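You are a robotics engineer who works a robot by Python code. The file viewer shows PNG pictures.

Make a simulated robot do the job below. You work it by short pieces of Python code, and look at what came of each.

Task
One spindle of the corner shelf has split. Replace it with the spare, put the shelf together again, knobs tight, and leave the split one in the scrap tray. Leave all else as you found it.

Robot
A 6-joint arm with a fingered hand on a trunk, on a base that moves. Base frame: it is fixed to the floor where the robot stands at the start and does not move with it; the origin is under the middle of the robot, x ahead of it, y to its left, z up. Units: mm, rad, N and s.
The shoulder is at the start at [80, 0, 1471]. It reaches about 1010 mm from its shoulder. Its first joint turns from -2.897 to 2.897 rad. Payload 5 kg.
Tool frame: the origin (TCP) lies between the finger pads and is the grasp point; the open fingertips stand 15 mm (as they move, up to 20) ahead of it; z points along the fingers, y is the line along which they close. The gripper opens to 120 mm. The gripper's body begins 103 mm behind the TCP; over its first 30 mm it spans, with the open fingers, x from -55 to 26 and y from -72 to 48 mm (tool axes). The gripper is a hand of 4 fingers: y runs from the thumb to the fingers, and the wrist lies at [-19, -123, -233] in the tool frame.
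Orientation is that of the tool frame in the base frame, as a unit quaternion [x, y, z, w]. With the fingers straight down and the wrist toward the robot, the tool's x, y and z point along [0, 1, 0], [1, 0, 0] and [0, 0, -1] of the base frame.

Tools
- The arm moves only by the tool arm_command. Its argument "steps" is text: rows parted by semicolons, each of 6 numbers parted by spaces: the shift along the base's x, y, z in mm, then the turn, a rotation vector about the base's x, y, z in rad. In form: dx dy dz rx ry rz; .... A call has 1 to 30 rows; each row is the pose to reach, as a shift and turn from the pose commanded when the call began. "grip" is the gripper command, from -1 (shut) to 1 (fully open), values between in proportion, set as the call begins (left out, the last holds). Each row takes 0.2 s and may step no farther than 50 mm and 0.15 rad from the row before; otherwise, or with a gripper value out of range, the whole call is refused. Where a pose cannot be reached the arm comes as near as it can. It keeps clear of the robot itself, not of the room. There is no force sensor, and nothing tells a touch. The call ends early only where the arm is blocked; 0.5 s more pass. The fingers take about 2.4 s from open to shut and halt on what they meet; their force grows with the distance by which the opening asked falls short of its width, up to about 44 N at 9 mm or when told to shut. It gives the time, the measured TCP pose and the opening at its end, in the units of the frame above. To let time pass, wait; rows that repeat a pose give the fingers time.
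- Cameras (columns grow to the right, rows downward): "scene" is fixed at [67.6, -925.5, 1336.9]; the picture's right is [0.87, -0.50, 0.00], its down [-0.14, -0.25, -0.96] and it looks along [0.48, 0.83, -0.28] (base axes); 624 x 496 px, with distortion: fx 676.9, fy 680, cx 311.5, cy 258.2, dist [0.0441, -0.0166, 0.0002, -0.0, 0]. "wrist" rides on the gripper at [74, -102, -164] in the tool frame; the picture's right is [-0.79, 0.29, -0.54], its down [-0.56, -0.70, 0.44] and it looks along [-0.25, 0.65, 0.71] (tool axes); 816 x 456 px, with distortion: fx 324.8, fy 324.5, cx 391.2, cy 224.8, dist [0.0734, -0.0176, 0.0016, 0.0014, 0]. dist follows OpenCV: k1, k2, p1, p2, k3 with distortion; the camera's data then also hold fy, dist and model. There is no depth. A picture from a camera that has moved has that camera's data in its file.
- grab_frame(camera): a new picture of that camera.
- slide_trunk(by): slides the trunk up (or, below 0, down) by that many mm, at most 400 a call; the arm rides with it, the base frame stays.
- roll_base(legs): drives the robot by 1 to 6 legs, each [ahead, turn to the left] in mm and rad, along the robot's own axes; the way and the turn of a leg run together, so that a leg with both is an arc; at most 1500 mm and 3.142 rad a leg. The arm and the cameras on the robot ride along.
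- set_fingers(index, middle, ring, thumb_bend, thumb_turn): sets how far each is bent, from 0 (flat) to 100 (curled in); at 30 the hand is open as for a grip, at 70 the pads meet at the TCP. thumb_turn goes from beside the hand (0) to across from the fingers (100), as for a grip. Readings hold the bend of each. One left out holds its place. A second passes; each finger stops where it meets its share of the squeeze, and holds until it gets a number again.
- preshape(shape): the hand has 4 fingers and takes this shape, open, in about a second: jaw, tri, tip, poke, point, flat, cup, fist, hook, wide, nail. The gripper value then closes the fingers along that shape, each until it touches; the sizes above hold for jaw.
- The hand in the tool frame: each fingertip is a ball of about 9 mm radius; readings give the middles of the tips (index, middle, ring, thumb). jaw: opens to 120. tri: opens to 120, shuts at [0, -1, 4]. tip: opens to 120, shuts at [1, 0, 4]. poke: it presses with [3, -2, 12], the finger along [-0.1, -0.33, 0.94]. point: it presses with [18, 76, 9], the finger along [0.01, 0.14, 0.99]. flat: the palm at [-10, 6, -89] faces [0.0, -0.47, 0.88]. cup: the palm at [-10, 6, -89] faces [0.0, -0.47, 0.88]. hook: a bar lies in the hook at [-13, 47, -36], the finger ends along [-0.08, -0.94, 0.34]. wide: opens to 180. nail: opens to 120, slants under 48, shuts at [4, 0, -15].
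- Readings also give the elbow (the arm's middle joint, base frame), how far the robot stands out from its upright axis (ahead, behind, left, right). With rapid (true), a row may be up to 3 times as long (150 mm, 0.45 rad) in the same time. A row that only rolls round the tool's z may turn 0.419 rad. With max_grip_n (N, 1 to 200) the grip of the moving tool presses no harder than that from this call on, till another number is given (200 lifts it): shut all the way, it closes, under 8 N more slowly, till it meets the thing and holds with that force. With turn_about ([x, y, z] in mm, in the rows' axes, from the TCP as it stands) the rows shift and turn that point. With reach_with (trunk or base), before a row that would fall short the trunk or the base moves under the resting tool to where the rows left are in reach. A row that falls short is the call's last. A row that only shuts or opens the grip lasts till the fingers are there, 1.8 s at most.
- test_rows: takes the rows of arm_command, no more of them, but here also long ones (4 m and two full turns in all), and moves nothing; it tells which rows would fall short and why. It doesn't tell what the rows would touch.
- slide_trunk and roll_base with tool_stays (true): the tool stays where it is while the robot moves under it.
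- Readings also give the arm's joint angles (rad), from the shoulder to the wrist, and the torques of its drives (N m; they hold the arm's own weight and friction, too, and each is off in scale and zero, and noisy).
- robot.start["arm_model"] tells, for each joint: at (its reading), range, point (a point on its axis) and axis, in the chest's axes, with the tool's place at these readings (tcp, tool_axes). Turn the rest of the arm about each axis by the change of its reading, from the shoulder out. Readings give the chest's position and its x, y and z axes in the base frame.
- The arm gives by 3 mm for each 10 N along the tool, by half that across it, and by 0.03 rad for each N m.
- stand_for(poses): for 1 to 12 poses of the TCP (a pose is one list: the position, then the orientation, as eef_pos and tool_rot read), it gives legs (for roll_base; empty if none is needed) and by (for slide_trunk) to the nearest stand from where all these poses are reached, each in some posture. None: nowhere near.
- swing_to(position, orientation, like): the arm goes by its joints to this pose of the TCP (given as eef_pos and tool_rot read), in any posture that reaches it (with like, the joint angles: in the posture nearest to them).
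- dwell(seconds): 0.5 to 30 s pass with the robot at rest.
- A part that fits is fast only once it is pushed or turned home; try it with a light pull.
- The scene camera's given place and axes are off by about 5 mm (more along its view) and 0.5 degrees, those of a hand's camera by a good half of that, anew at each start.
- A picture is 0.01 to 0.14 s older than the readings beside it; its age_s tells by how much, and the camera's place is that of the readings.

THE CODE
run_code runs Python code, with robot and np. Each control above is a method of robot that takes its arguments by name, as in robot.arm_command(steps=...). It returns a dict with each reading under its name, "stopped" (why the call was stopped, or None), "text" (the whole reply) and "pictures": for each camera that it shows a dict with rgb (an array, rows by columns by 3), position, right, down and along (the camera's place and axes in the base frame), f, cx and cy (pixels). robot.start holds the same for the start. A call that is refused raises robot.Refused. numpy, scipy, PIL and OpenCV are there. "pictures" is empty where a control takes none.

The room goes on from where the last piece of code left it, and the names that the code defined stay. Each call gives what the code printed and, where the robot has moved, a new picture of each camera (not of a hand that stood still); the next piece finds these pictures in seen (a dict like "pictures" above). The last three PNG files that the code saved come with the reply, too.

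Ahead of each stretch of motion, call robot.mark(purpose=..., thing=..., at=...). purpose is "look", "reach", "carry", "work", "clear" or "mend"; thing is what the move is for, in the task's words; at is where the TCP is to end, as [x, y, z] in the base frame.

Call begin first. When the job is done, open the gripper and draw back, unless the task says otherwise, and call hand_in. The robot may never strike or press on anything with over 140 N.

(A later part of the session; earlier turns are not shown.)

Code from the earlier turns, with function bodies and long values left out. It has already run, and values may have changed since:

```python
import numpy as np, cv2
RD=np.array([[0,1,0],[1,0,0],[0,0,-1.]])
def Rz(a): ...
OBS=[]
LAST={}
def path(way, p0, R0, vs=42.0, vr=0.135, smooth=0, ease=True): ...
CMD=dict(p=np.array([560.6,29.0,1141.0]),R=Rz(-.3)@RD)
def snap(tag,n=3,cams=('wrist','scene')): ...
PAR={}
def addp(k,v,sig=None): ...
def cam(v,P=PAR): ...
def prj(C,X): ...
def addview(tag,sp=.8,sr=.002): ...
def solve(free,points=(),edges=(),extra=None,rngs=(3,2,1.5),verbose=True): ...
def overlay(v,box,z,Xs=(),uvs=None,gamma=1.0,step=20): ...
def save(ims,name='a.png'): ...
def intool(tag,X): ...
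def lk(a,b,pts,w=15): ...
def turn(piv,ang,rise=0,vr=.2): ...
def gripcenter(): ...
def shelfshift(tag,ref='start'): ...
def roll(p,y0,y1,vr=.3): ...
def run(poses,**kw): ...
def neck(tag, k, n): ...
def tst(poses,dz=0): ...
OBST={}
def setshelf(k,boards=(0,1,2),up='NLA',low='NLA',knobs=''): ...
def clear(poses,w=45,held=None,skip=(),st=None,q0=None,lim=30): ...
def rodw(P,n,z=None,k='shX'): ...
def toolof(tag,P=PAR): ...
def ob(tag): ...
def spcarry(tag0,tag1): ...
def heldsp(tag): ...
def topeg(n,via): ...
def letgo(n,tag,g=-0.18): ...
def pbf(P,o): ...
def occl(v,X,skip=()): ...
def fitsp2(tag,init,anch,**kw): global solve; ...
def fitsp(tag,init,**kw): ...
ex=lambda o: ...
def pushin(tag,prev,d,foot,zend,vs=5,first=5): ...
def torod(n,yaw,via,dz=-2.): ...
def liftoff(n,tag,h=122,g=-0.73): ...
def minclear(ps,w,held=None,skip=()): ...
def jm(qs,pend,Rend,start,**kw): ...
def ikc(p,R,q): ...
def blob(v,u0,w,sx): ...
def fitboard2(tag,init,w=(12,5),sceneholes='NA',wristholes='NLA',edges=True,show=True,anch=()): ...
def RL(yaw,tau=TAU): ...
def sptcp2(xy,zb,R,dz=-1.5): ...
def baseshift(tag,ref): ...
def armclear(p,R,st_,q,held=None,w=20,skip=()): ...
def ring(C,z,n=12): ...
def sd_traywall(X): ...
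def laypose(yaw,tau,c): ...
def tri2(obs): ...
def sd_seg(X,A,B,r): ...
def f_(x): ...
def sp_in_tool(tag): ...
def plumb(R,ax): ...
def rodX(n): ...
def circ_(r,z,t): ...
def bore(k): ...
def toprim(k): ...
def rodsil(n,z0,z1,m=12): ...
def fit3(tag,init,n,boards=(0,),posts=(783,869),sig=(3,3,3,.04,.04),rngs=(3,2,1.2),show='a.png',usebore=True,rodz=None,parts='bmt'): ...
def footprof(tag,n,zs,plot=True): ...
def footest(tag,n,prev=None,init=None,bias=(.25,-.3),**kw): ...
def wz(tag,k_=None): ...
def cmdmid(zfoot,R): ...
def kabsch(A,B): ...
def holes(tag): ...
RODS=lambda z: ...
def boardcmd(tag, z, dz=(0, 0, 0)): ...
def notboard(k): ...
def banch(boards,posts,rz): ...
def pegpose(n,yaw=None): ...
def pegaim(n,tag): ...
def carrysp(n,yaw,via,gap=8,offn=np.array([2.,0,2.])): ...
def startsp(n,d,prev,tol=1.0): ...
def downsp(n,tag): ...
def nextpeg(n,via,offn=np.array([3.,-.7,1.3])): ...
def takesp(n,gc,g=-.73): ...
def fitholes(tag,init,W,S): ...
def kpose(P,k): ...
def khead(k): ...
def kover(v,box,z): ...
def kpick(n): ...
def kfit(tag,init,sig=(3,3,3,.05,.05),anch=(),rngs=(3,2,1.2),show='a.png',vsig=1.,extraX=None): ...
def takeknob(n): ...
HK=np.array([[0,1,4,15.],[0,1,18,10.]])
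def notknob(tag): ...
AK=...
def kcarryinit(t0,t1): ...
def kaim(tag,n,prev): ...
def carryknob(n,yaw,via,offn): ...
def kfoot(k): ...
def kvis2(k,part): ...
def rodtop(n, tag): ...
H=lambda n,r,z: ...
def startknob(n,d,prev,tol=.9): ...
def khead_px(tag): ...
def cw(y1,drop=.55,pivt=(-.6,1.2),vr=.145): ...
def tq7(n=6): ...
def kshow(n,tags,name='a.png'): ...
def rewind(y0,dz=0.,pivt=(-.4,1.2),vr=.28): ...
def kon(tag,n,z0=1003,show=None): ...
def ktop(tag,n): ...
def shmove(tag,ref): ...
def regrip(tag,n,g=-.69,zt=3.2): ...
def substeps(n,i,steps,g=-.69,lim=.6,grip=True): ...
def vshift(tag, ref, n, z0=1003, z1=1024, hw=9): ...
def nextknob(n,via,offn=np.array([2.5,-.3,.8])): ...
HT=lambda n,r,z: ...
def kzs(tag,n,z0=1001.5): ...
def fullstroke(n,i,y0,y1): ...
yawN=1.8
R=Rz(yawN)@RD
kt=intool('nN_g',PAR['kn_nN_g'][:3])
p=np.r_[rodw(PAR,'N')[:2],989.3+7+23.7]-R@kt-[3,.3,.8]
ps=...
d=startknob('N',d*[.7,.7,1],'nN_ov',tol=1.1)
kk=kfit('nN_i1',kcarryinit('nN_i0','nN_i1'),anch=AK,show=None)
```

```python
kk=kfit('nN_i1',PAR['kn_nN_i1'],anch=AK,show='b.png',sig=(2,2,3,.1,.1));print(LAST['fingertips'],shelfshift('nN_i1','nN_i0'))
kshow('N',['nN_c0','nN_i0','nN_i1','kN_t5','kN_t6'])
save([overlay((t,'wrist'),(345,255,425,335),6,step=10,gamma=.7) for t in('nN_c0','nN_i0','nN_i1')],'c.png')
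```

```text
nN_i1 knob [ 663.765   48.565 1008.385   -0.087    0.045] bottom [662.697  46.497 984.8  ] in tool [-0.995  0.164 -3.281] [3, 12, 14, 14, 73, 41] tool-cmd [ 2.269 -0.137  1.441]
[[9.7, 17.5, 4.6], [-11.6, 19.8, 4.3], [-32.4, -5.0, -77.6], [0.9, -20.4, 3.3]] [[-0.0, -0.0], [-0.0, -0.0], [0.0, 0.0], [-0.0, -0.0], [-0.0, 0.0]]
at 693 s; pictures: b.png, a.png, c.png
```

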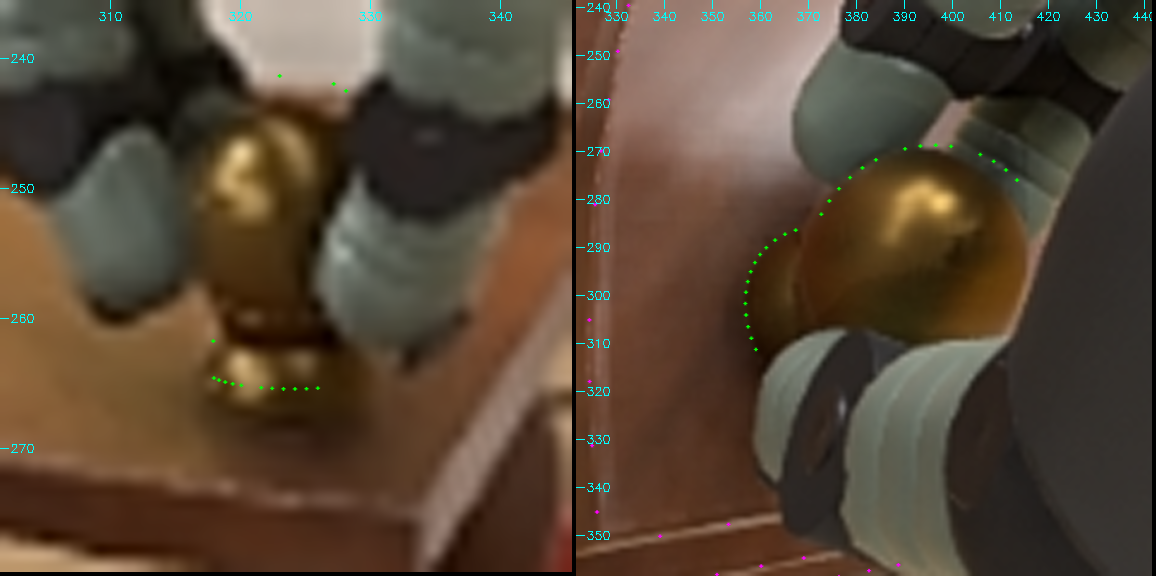

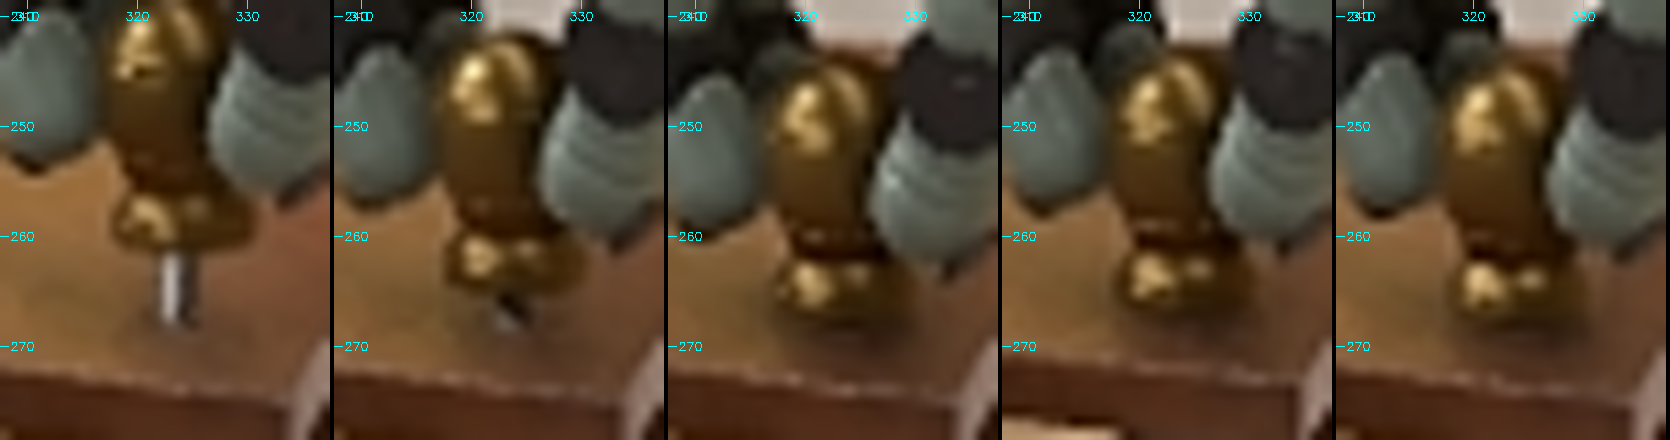

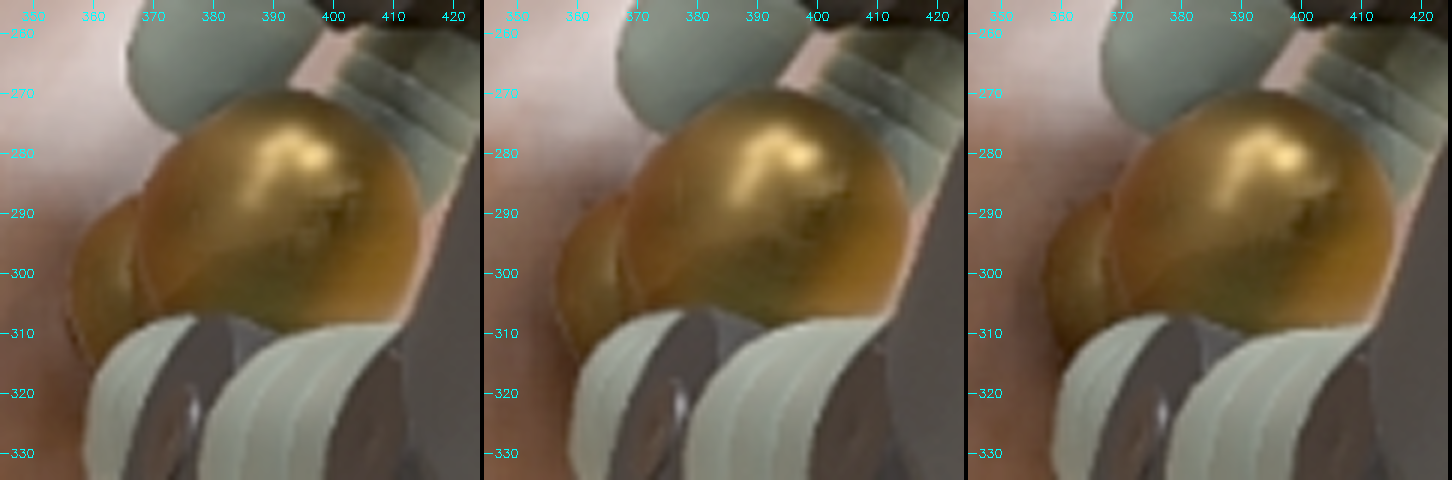

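```python
def konN(tag,z0,show=None):
    k_='kn_'+tag;addp(k_,np.r_[rodw(PAR,'N')[:2]+[.2,-.1],z0,0,0],[.25,.25,.4,.003,.003]);addview(tag,1.,.002);v=(tag,'wrist')
    E=[dict(v=v,f=khead(k_),vis=kvis2(k_,'h'),s=.8,thr=4,k=1.8),dict(v=v,f=kfoot(k_),vis=kvis2(k_,'f'),s=.8,thr=4,k=1.8)]+[a(tag) for a in AK]
    solve([k_,'v_'+tag],(),E,rngs=(3,2,1.2),verbose=False);print(tag,PAR[k_][:3],'in tool',intool(tag,PAR[k_][:3]),'neck',neck(tag,'shX','N'))
print('neck',neck('nN_i1','shX','N'),[(t,neck(t,'shX','N')) for t in('kN_t4','kN_t5','kN_t6')],neck('start','sh0','N'))
ps=turn(CMD['p'],-1.7-1.8,0,.145);print(tst(ps));clear(ps,45,lim=30,skip=('sh_rodN',))
cw(-1.7,drop=.6,pivt=(-.7,1.4));snap('nN_t1',n=2);print(LAST['fingertips'],LAST['joint torques'],shelfshift('nN_t1','nN_i1'))
y0N=2.38;t_=tst(roll(CMD['p']+[0,0,2],-1.7,y0N,.3));print(t_)
if not t_.startswith('every'): y0N=2.0
rewind(y0N,dz=1.5);snap('nN_o2',n=4);konN('nN_o2',1003.2)
kshow('N',['nN_i1','nN_o2'])
```

```text
neck 11.71 [('kN_t4', 10.1), ('kN_t5', 13.0), ('kN_t6', 11.24)] 8.64
every row is in reach
rows 26 bad 0 margin [1.37 1.36 0.79 2.19 0.06 1.2 ] min|q6| 1.34 maxdq 0.17
{'sh_b2': (13, 0, [11, 31, 5]), 'sh_upN': (27, 15, [11, 32, 5])}
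[[12.7, 17.0, 6.1], [-11.7, 19.1, 3.9], [-34.6, -5.1, -78.2], [0.9, -20.4, 3.3]] [-0.07, 28.81, -0.65, 6.78, -0.62, -1.07, -0.08] [[-0.1, 0.0], [-0.0, -0.1], [-0.1, -0.0], [-0.1, -0.0], [-0.2, -0.2]]
every row is in reach
nN_o2 [ 664.42    50.018 1002.96 ] in tool [0.07  0.555 1.826] neck 10.38
at 703 s; pictures: scene, wrist, a.png
```

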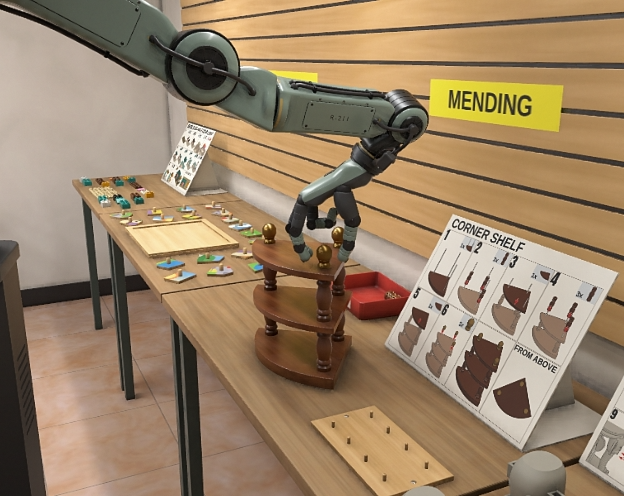

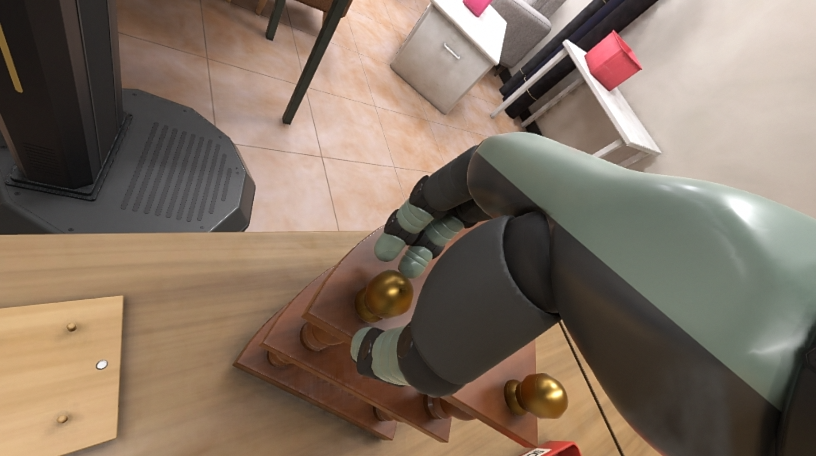

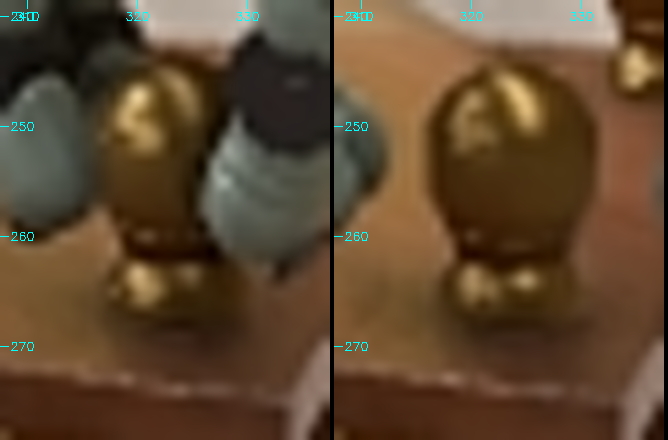

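```python
PN=prj(cam(('nN_o2','scene')),np.array([np.r_[rodw(PAR,'N')[:2],z] for z in(1008,998,986)]))
def sinkN(tag,ref='nN_o2'): return np.round(lk(ob(ref)['scene']['rgb'],ob(tag)['scene']['rgb'],PN,13)[:,1]/.575,2)
print(kzs('nN_o2','N',1003))
for i in(2,3,4):
    to='nN_o%d'%i;m=regrip(to,'N');g0=gripcenter();cw(-1.7,drop=(CMD['yaw']+1.7)/6.28);tt='nN_t%d'%i;snap(tt,n=2);sm=shmove(tt,to)
    print(i,'shift',m,'grip',g0,gripcenter(),'tq7',LAST['joint torques'][-1],'shelf',sm);assert sm<1
    rewind(y0N);t2='nN_o%d'%(i+1);snap(t2,n=4);konN(t2,1003.1-.65*(i-1));print('   sink',sinkN(t2),kzs(t2,'N',1003.1-.65*(i-1)))
kshow('N',['nN_o2','nN_o3','nN_o4','nN_o5'])
```

```text
(np.float64(1003.52), 40)
2 shift [ 0.     0.    -1.168] grip [-0.311  1.618 20.034] [ 0.461  1.004 20.614] tq7 -0.02 shelf 0.1
nN_o3 [ 664.508   50.065 1002.403] in tool [-0.306  1.47   3.317] neck 10.15
   sink [0.76 0.56 0.76] (np.float64(1002.97), 49)
3 shift [0. 0. 0.] grip [ 0.494  1.19  20.813] [-0.348  0.945 20.545] tq7 0.06 shelf 0.1
nN_o4 [ 664.407   50.04  1001.775] in tool [0.55  1.231 3.394] neck 9.82
   sink [1.33 1.18 1.1 ] (np.float64(1002.43), 53)
4 shift [0.892 0.    0.   ] grip [-0.951  1.221 21.463] [-1.507  1.472 20.672] tq7 0.02 shelf 0.1
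nN_o5 [ 664.408   49.991 1000.985] in tool [-0.425  2.61   3.272] neck 8.4
   sink [1.69 1.79 2.01] (np.float64(1001.62), 43)
at 742 s; pictures: scene, wrist, a.png
```

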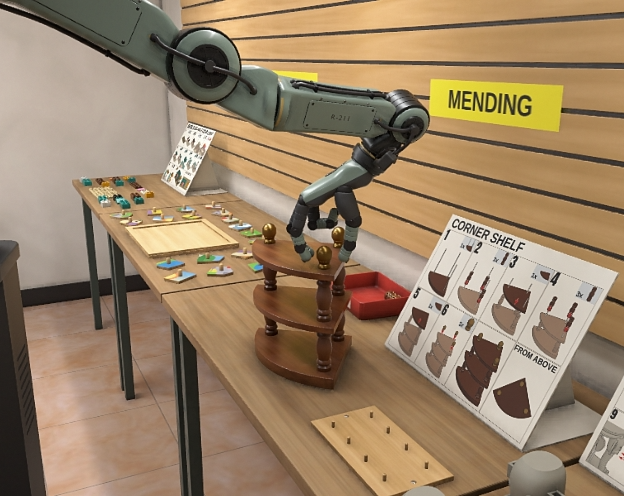

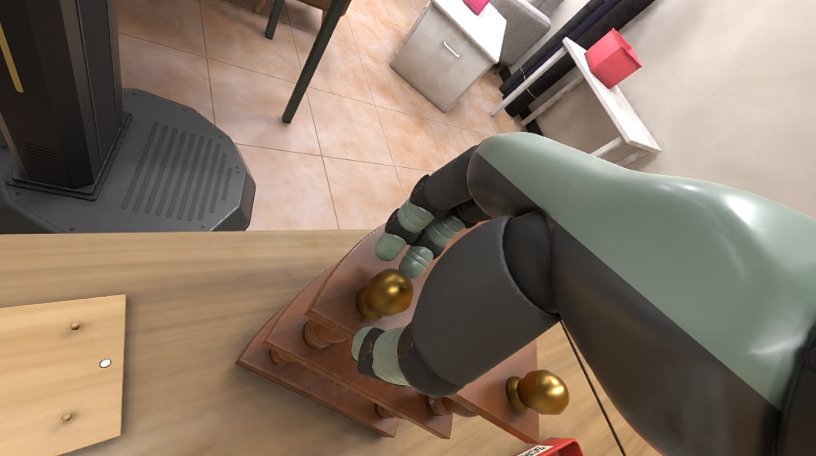

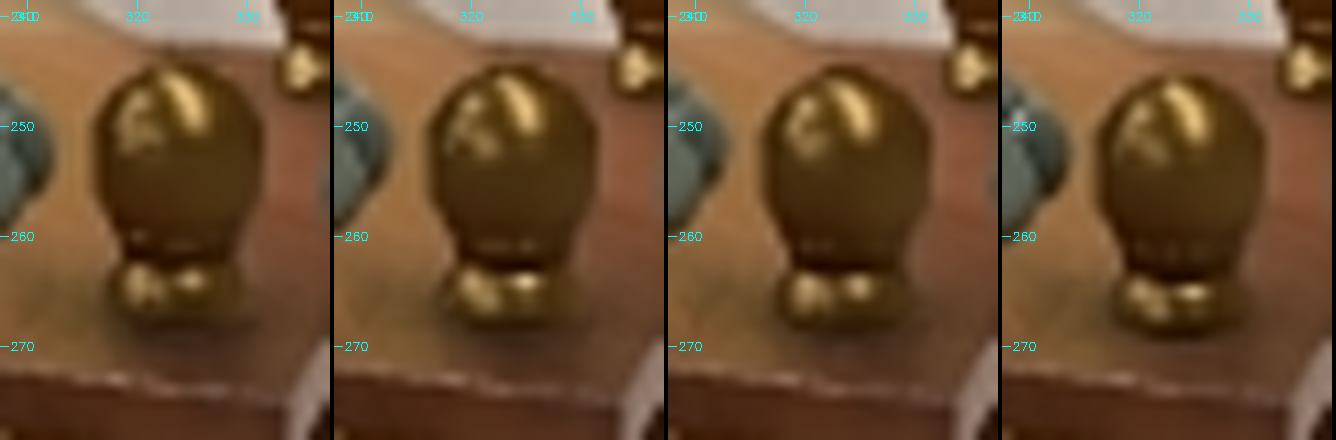

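```python
tt,mv=substeps('N',5,[2.6,.5,.5,.48],g=-.72,lim=.7)
assert not mv
rewind(-.35);snap('nN_o6',n=5);konN('nN_o6',1000.5);print('sink',sinkN('nN_o6'),kzs('nN_o6','N',1001))
kshow('N',['nN_o5']+[o['tag'] for o in OBS[-5:-2]]+['nN_o6'])
```

```text
shift [0. 0. 0.] grip [-0.276  1.821 20.021] [-0.31, 39.37, 0.13, 5.83, 0.68, -1.48, 0.1]
yaw -0.22 yawerr -0.007 tips [[12.0, 17.5], [-10.9, 17.6], [0.2, -20.4]] tq [-0.82, 2.36, 0.02] shelf [[0.0, 0.0], [-0.1, -0.0], [-0.1, -0.0]]
yaw -0.72 yawerr -0.001 tips [[12.0, 17.5], [-10.7, 19.2], [-0.8, -18.5]] tq [-0.95, 1.45, -0.01] shelf [[0.0, 0.0], [0.0, 0.0], [0.0, 0.0]]
yaw -1.22 yawerr -0.001 tips [[12.0, 17.5], [-12.7, 18.3], [-0.8, -18.5]] tq [-1.41, 0.34, 0.02] shelf [[0.1, 0.0], [-0.0, 0.0], [0.0, 0.0]]
yaw -1.70 yawerr -0.000 tips [[11.3, 17.8], [-11.4, 18.6], [-2.0, -20.0]] tq [-1.51, -0.48, -0.08] shelf [[0.0, 0.0], [-0.0, -0.0], [0.1, 0.0]]
nN_o6 [ 663.985   49.809 1000.649] in tool [0.029 1.557 4.04 ] neck 8.22
sink [1.44 1.44 2.51] (np.float64(999.27), 47)
at 755 s; pictures: scene, wrist, a.png
```

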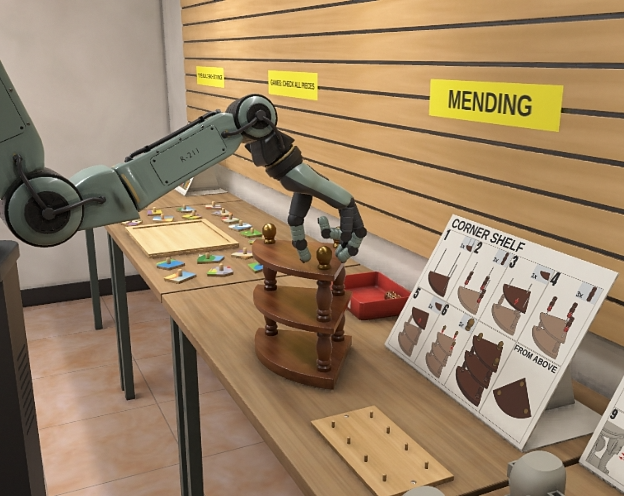

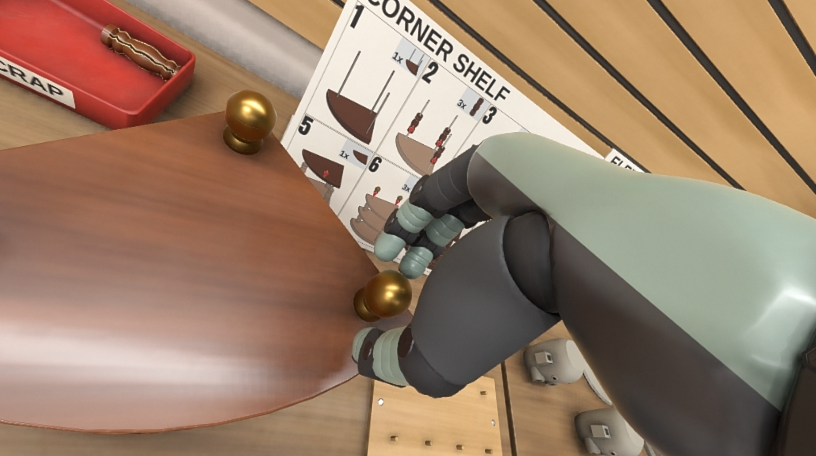

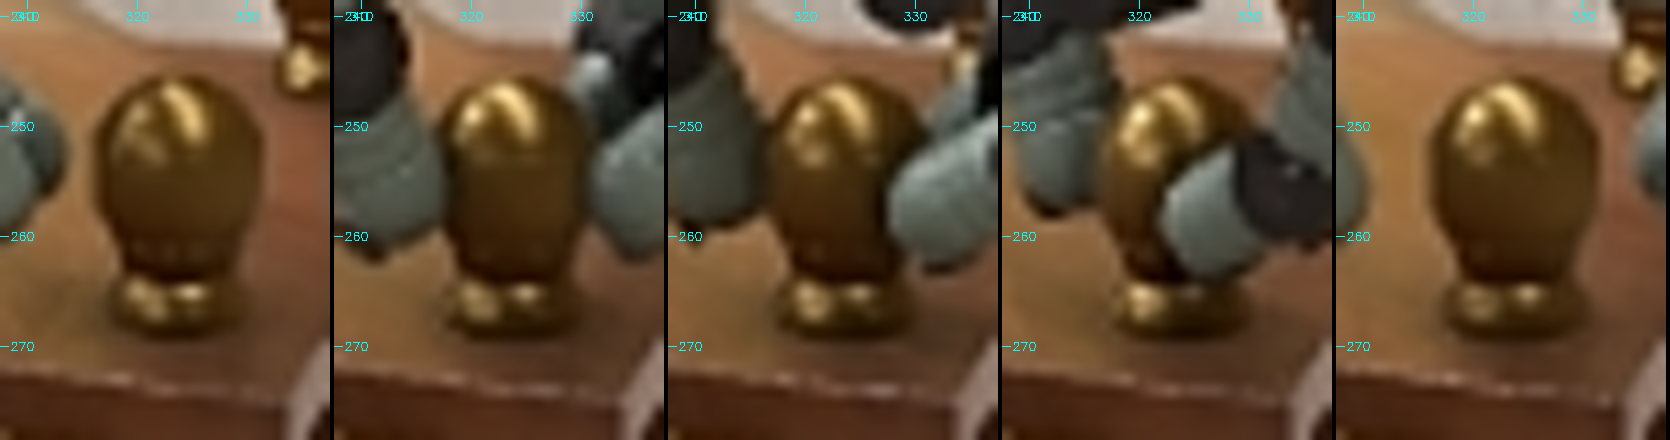

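```python
tt,mv=substeps('N',6,[.3,.3],g=-.76,lim=.6)
print(gripcenter())
```

```text
shift [0. 0. 0.] grip [ 0.769  1.407 19.207] [-0.79, 25.38, 0.43, 8.17, -0.15, 2.24, -0.04]
yaw -0.65 yawerr -0.001 tips [[11.5, 16.0], [-11.2, 17.2], [-3.3, -20.1]] tq [-0.58, 1.58, 0.1] shelf [[0.0, 0.0], [0.0, -0.0], [0.0, 0.0]]
yaw -0.95 yawerr -0.003 tips [[12.3, 16.6], [-11.7, 17.2], [-3.3, -20.1]] tq [-0.81, 0.94, 0.04] shelf [[-0.0, -0.0], [0.0, -0.0], [0.1, 0.0]]
[-0.11   0.49  20.336]
at 759 s; pictures: scene, wrist
```

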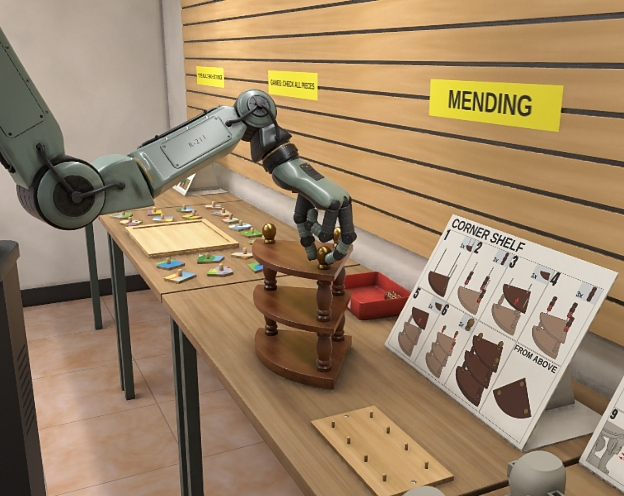

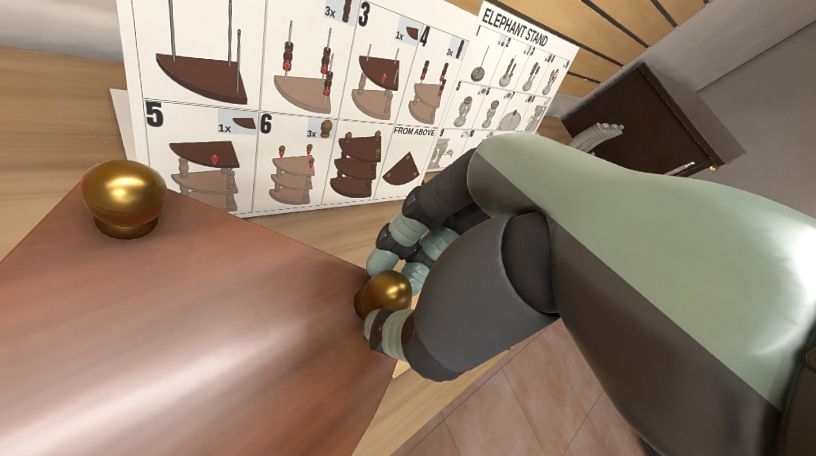

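```python
tt,mv=substeps('N',6,[.27],grip=False,lim=.6)
robot.mark(purpose='clear',thing='knob',at=(CMD['p']+[0,0,50]).round().tolist())
run([(CMD['p'],CMD['R'])],grip=-.25);snap('nN_rel',n=6);konN('nN_rel',1000.5);print('sink',sinkN('nN_rel','nN_o6'),shelfshift('nN_rel','nN_o6'))
kshow('N',['nN_o6']+[o['tag'] for o in OBS[-4:]])
```

```text
yaw -1.22 yawerr 0.003 tips [[12.0, 17.2], [-11.7, 17.2], [-3.3, -20.1]] tq [-0.84, 0.7, 0.17] shelf [[-0.0, 0.0], [-0.0, -0.0], [0.1, 0.0]]
t 761.8 pos [ 664.5   50.6 1003.2] err [ 2.4 -0.4  0.2] [-0.     0.002 -0.003] w 46.7 bend [55.0, 55.0, 95.0, 54.0, 100.0] zc 1523.8
nN_rel [ 664.351   50.014 1000.616] in tool [-0.327  0.712  2.088] neck 8.24
sink [ 0.54  0.95 -0.22] [[0.0, -0.0], [0.0, -0.0], [-0.0, -0.0], [0.1, 0.0], [0.0, -0.0]]
at 762 s; pictures: scene, wrist, a.png
```

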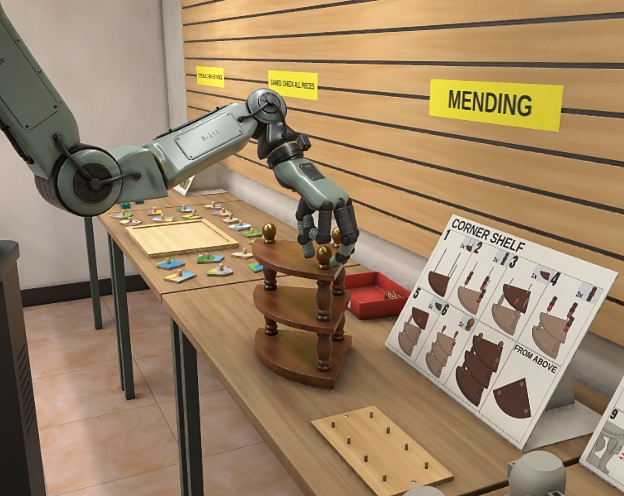

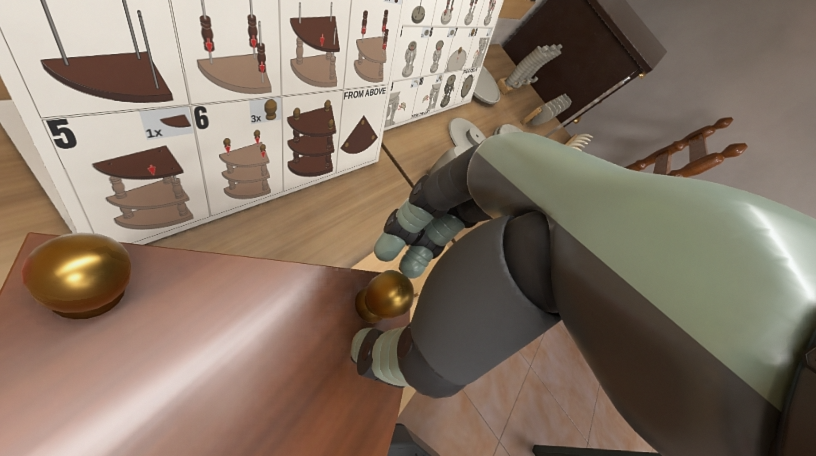

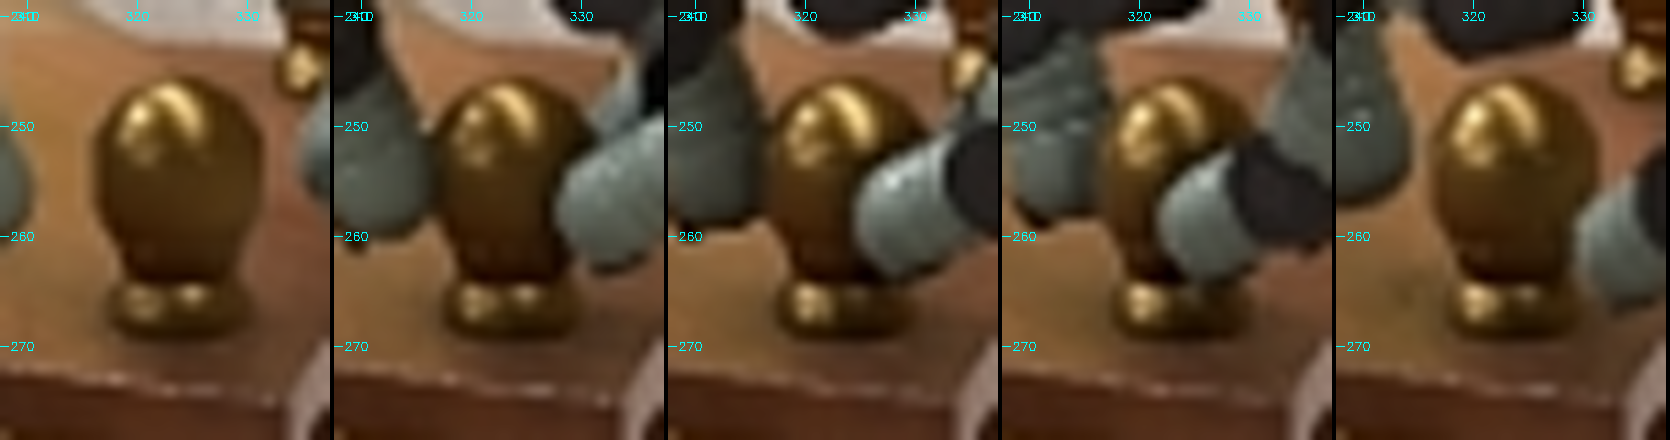

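```python
setshelf('shX',(0,1,2),'NLA','NLA','ALN')
R=CMD['R'];p=CMD['p']
way=[(p+[0,0,48],R),(np.array([540,30,1075.]),R)]
ps=path(way,p,R,vs=40,smooth=16)
for a,b in ps: print(np.round(a,1))
Q=clear(ps,47,lim=60)
print(tst(ps))
print(list(OBST))
```

```text
[ 662.1   51.  1019.9]
[ 654.    49.6 1051. ]
[ 621.8   44.1 1058.9]
[ 589.1   38.4 1065.4]
[ 556.4   32.8 1071.8]
[ 540.   30. 1075.]
rows 6 bad 0 margin [1.8  1.33 0.51 2.15 0.01 1.79] min|q6| 1.77 maxdq 0.13
{'sh_b2': (29, 0, [-11, 32, 5]), 'sh_rodN': (31, 0, [11, 32, 5]), 'sh_upN': (43, 0, [11, 32, 5]), 'sh_knN': (9, 0, [11, 32, 5])}
every row is in reach
['table', 'tray', 'card', 'eleph', 'sh_b0', 'sh_b1', 'sh_b2', 'sh_rodA', 'sh_upA', 'sh_lowA', 'sh_knA', 'sh_rodN', 'sh_upN', 'sh_lowN', 'sh_knN', 'sh_rodL', 'sh_upL', 'sh_lowL', 'sh_knL']
at 762 s; pictures: scene, wrist
```

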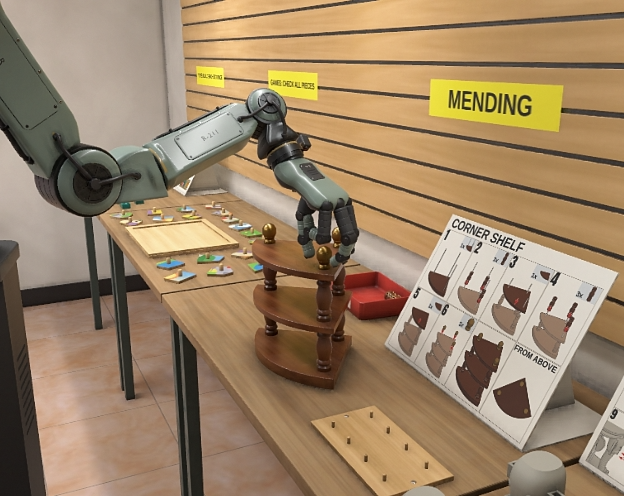

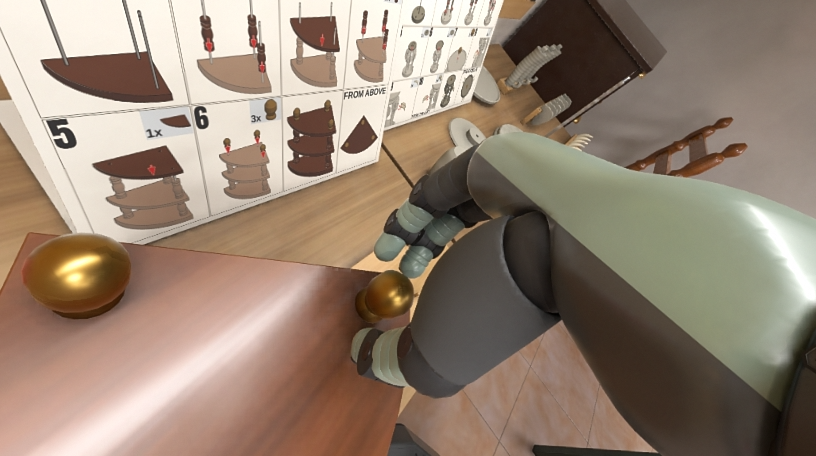

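```python
way=[(p+[0,0,46],R),(np.array([520,25,1052.]),R)]
ps=path(way,p,R,vs=36,smooth=14)
for a,b in ps: print(np.round(a,1), [round(minclear([(a,b)],w)) for w in (47,70,95,120)])
Q=clear(ps,120,lim=60)
```

```text
[ 662.1   51.  1018.4] [9, 21, 29, 29]
[ 656.    49.9 1047.1] [20, 28, 38, 49]
[ 626.    44.4 1049.8] [26, 32, 40, 50]
[ 595.7   38.9 1050.4] [45, 49, 55, 62]
[ 565.4   33.3 1051. ] [71, 73, 77, 83]
[ 535.1   27.8 1051.7] [99, 100, 103, 106]
[ 520.   25. 1052.] [112, 114, 116, 118]
rows 7 bad 0 margin [1.8  1.25 0.48 2.17 0.05 1.79] min|q6| 1.77 maxdq 0.11
{'sh_b2': (29, 0, [0, -69, 3]), 'sh_knN': (38, 0, [-36, 0, -42])}
at 762 s; pictures: none, as the robot has not moved
```

```python
robot.mark(purpose='clear',thing='corner shelf knob',at=[520,25,1052])
r=run(ps,grip=1.0)
print(r['eef_pos'],r['width'],r['stopped'])
o=snap('final',4)
print(shelfshift('final','nN_o6'))
print(shelfshift('final','start'))
from PIL import Image
a=Image.fromarray(np.asarray(ob('start')['scene']['rgb']).astype(np.uint8));b=Image.fromarray(np.asarray(ob('final')['scene']['rgb']).astype(np.uint8))
box=(220,190,470,496)
im=Image.new('RGB',(1500,918));im.paste(a.crop(box).resize((750,918),Image.LANCZOS),(0,0));im.paste(b.crop(box).resize((750,918),Image.LANCZOS),(750,0));im.save('final_cmp.png')
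im=Image.new('RGB',(1248,496));im.paste(a,(0,0));im.paste(b,(624,0));im.save('final_all.png')
```

```text
t 763.7 pos [ 523.4   25.4 1051.3] err [ 3.4  0.4 -0.7] [ 0.     0.    -0.003] w 118.7 bend [30.0, 30.0, 95.0, 30.0, 97.0] zc 1523.8
[523.4, 25.4, 1051.3] 118.7 None
[[-0.1, 0.0], [0.1, -0.1], [-0.1, -0.0], [-0.2, -0.0], [0.0, -0.0]]
[[16.6, -2.5], [-0.9, -0.3], [-2.4, 3.6], [8.8, 1.0], [-0.4, -0.3]]
at 764 s; pictures: scene, wrist, final_cmp.png, final_all.png
```

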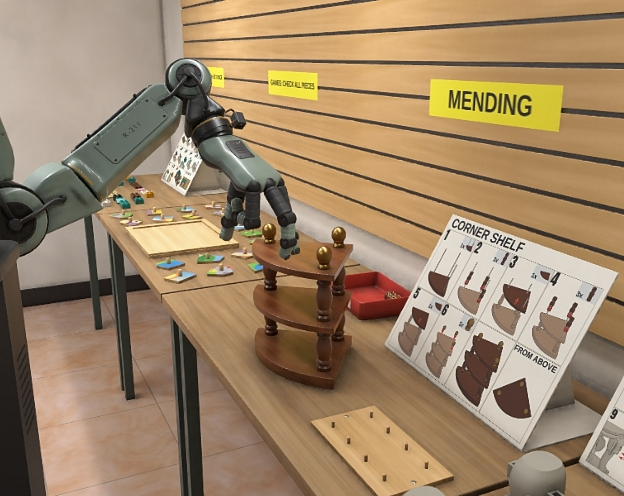

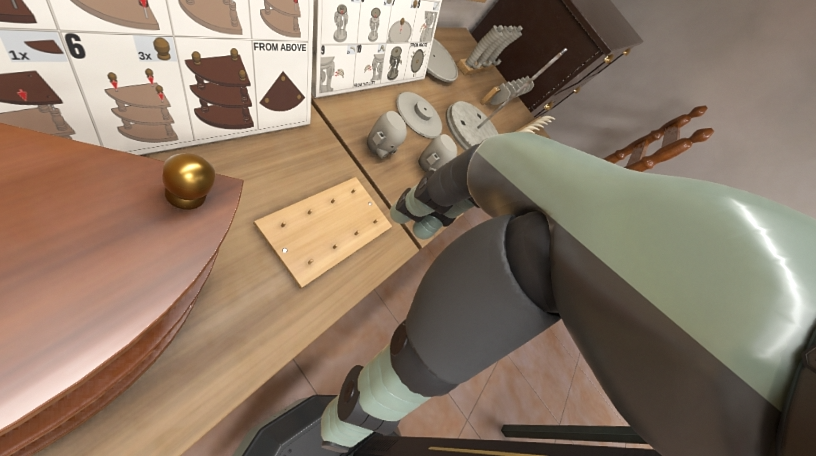

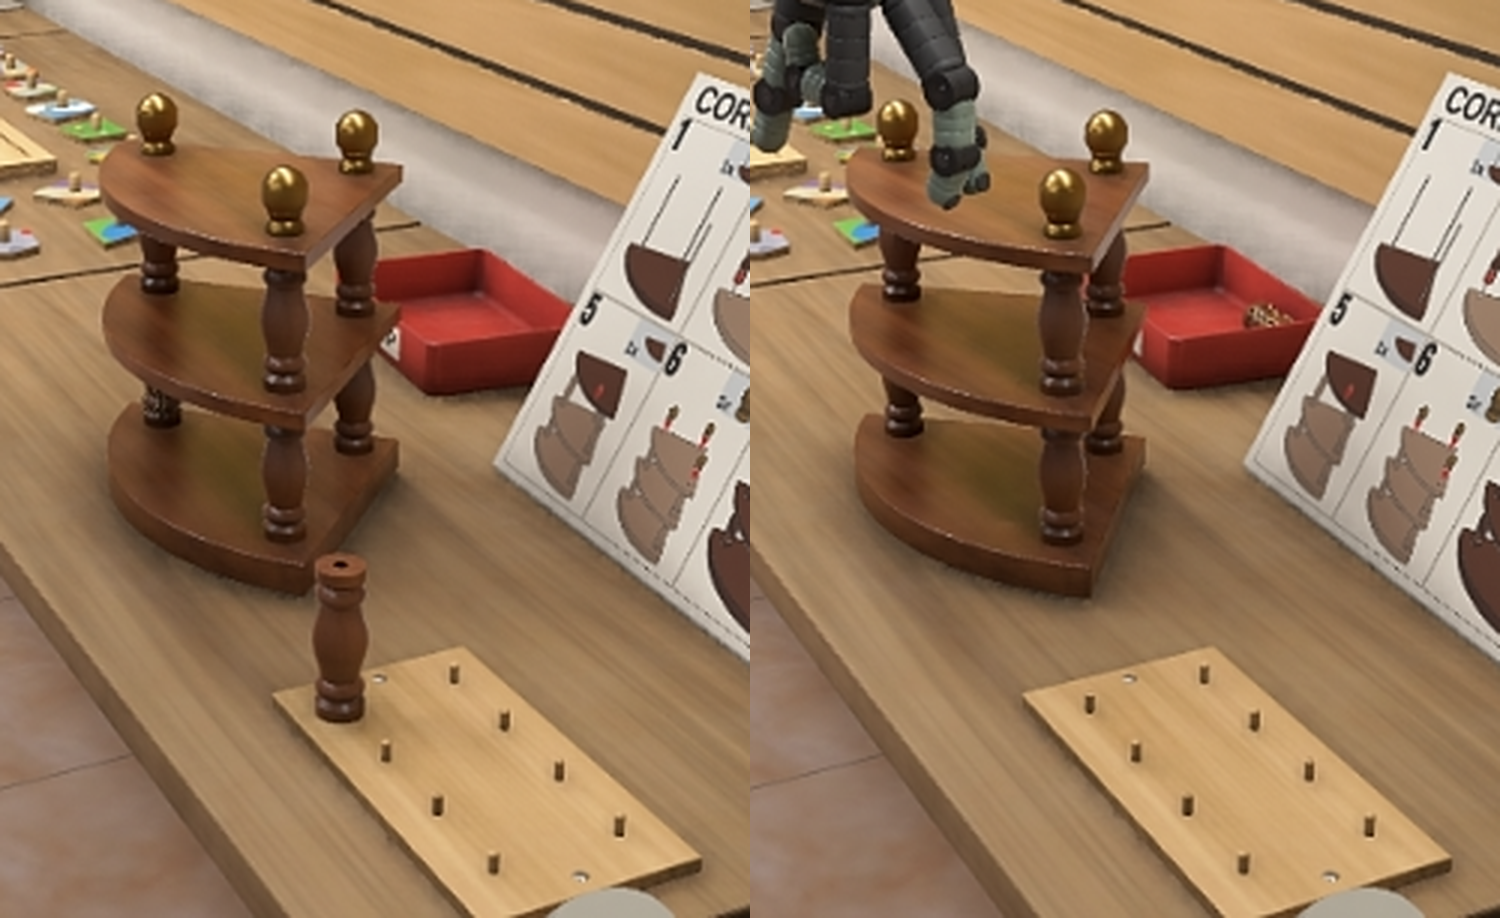

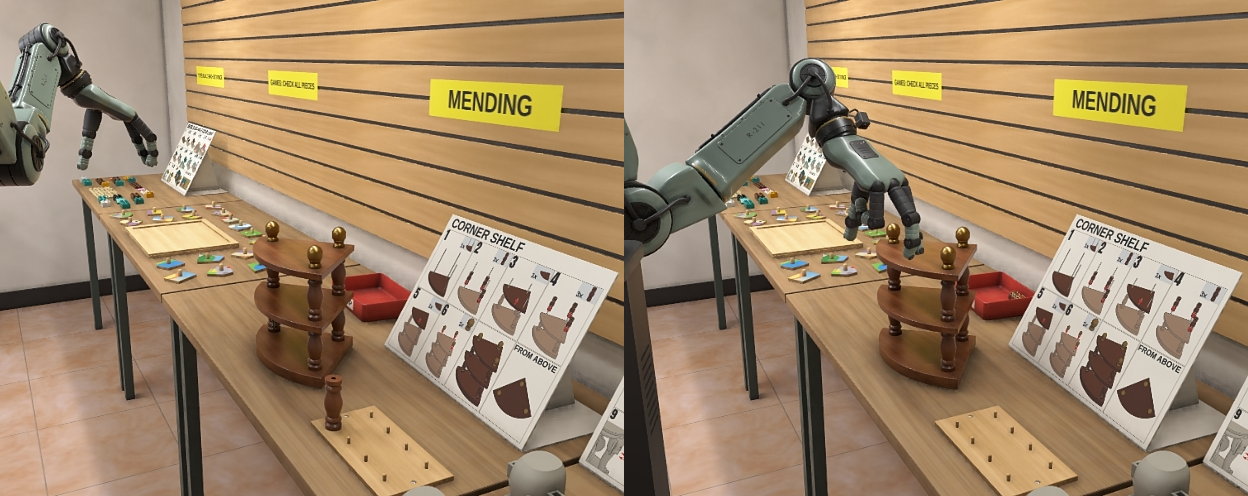

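Request:
hand_in()

```text
Handed in.
```

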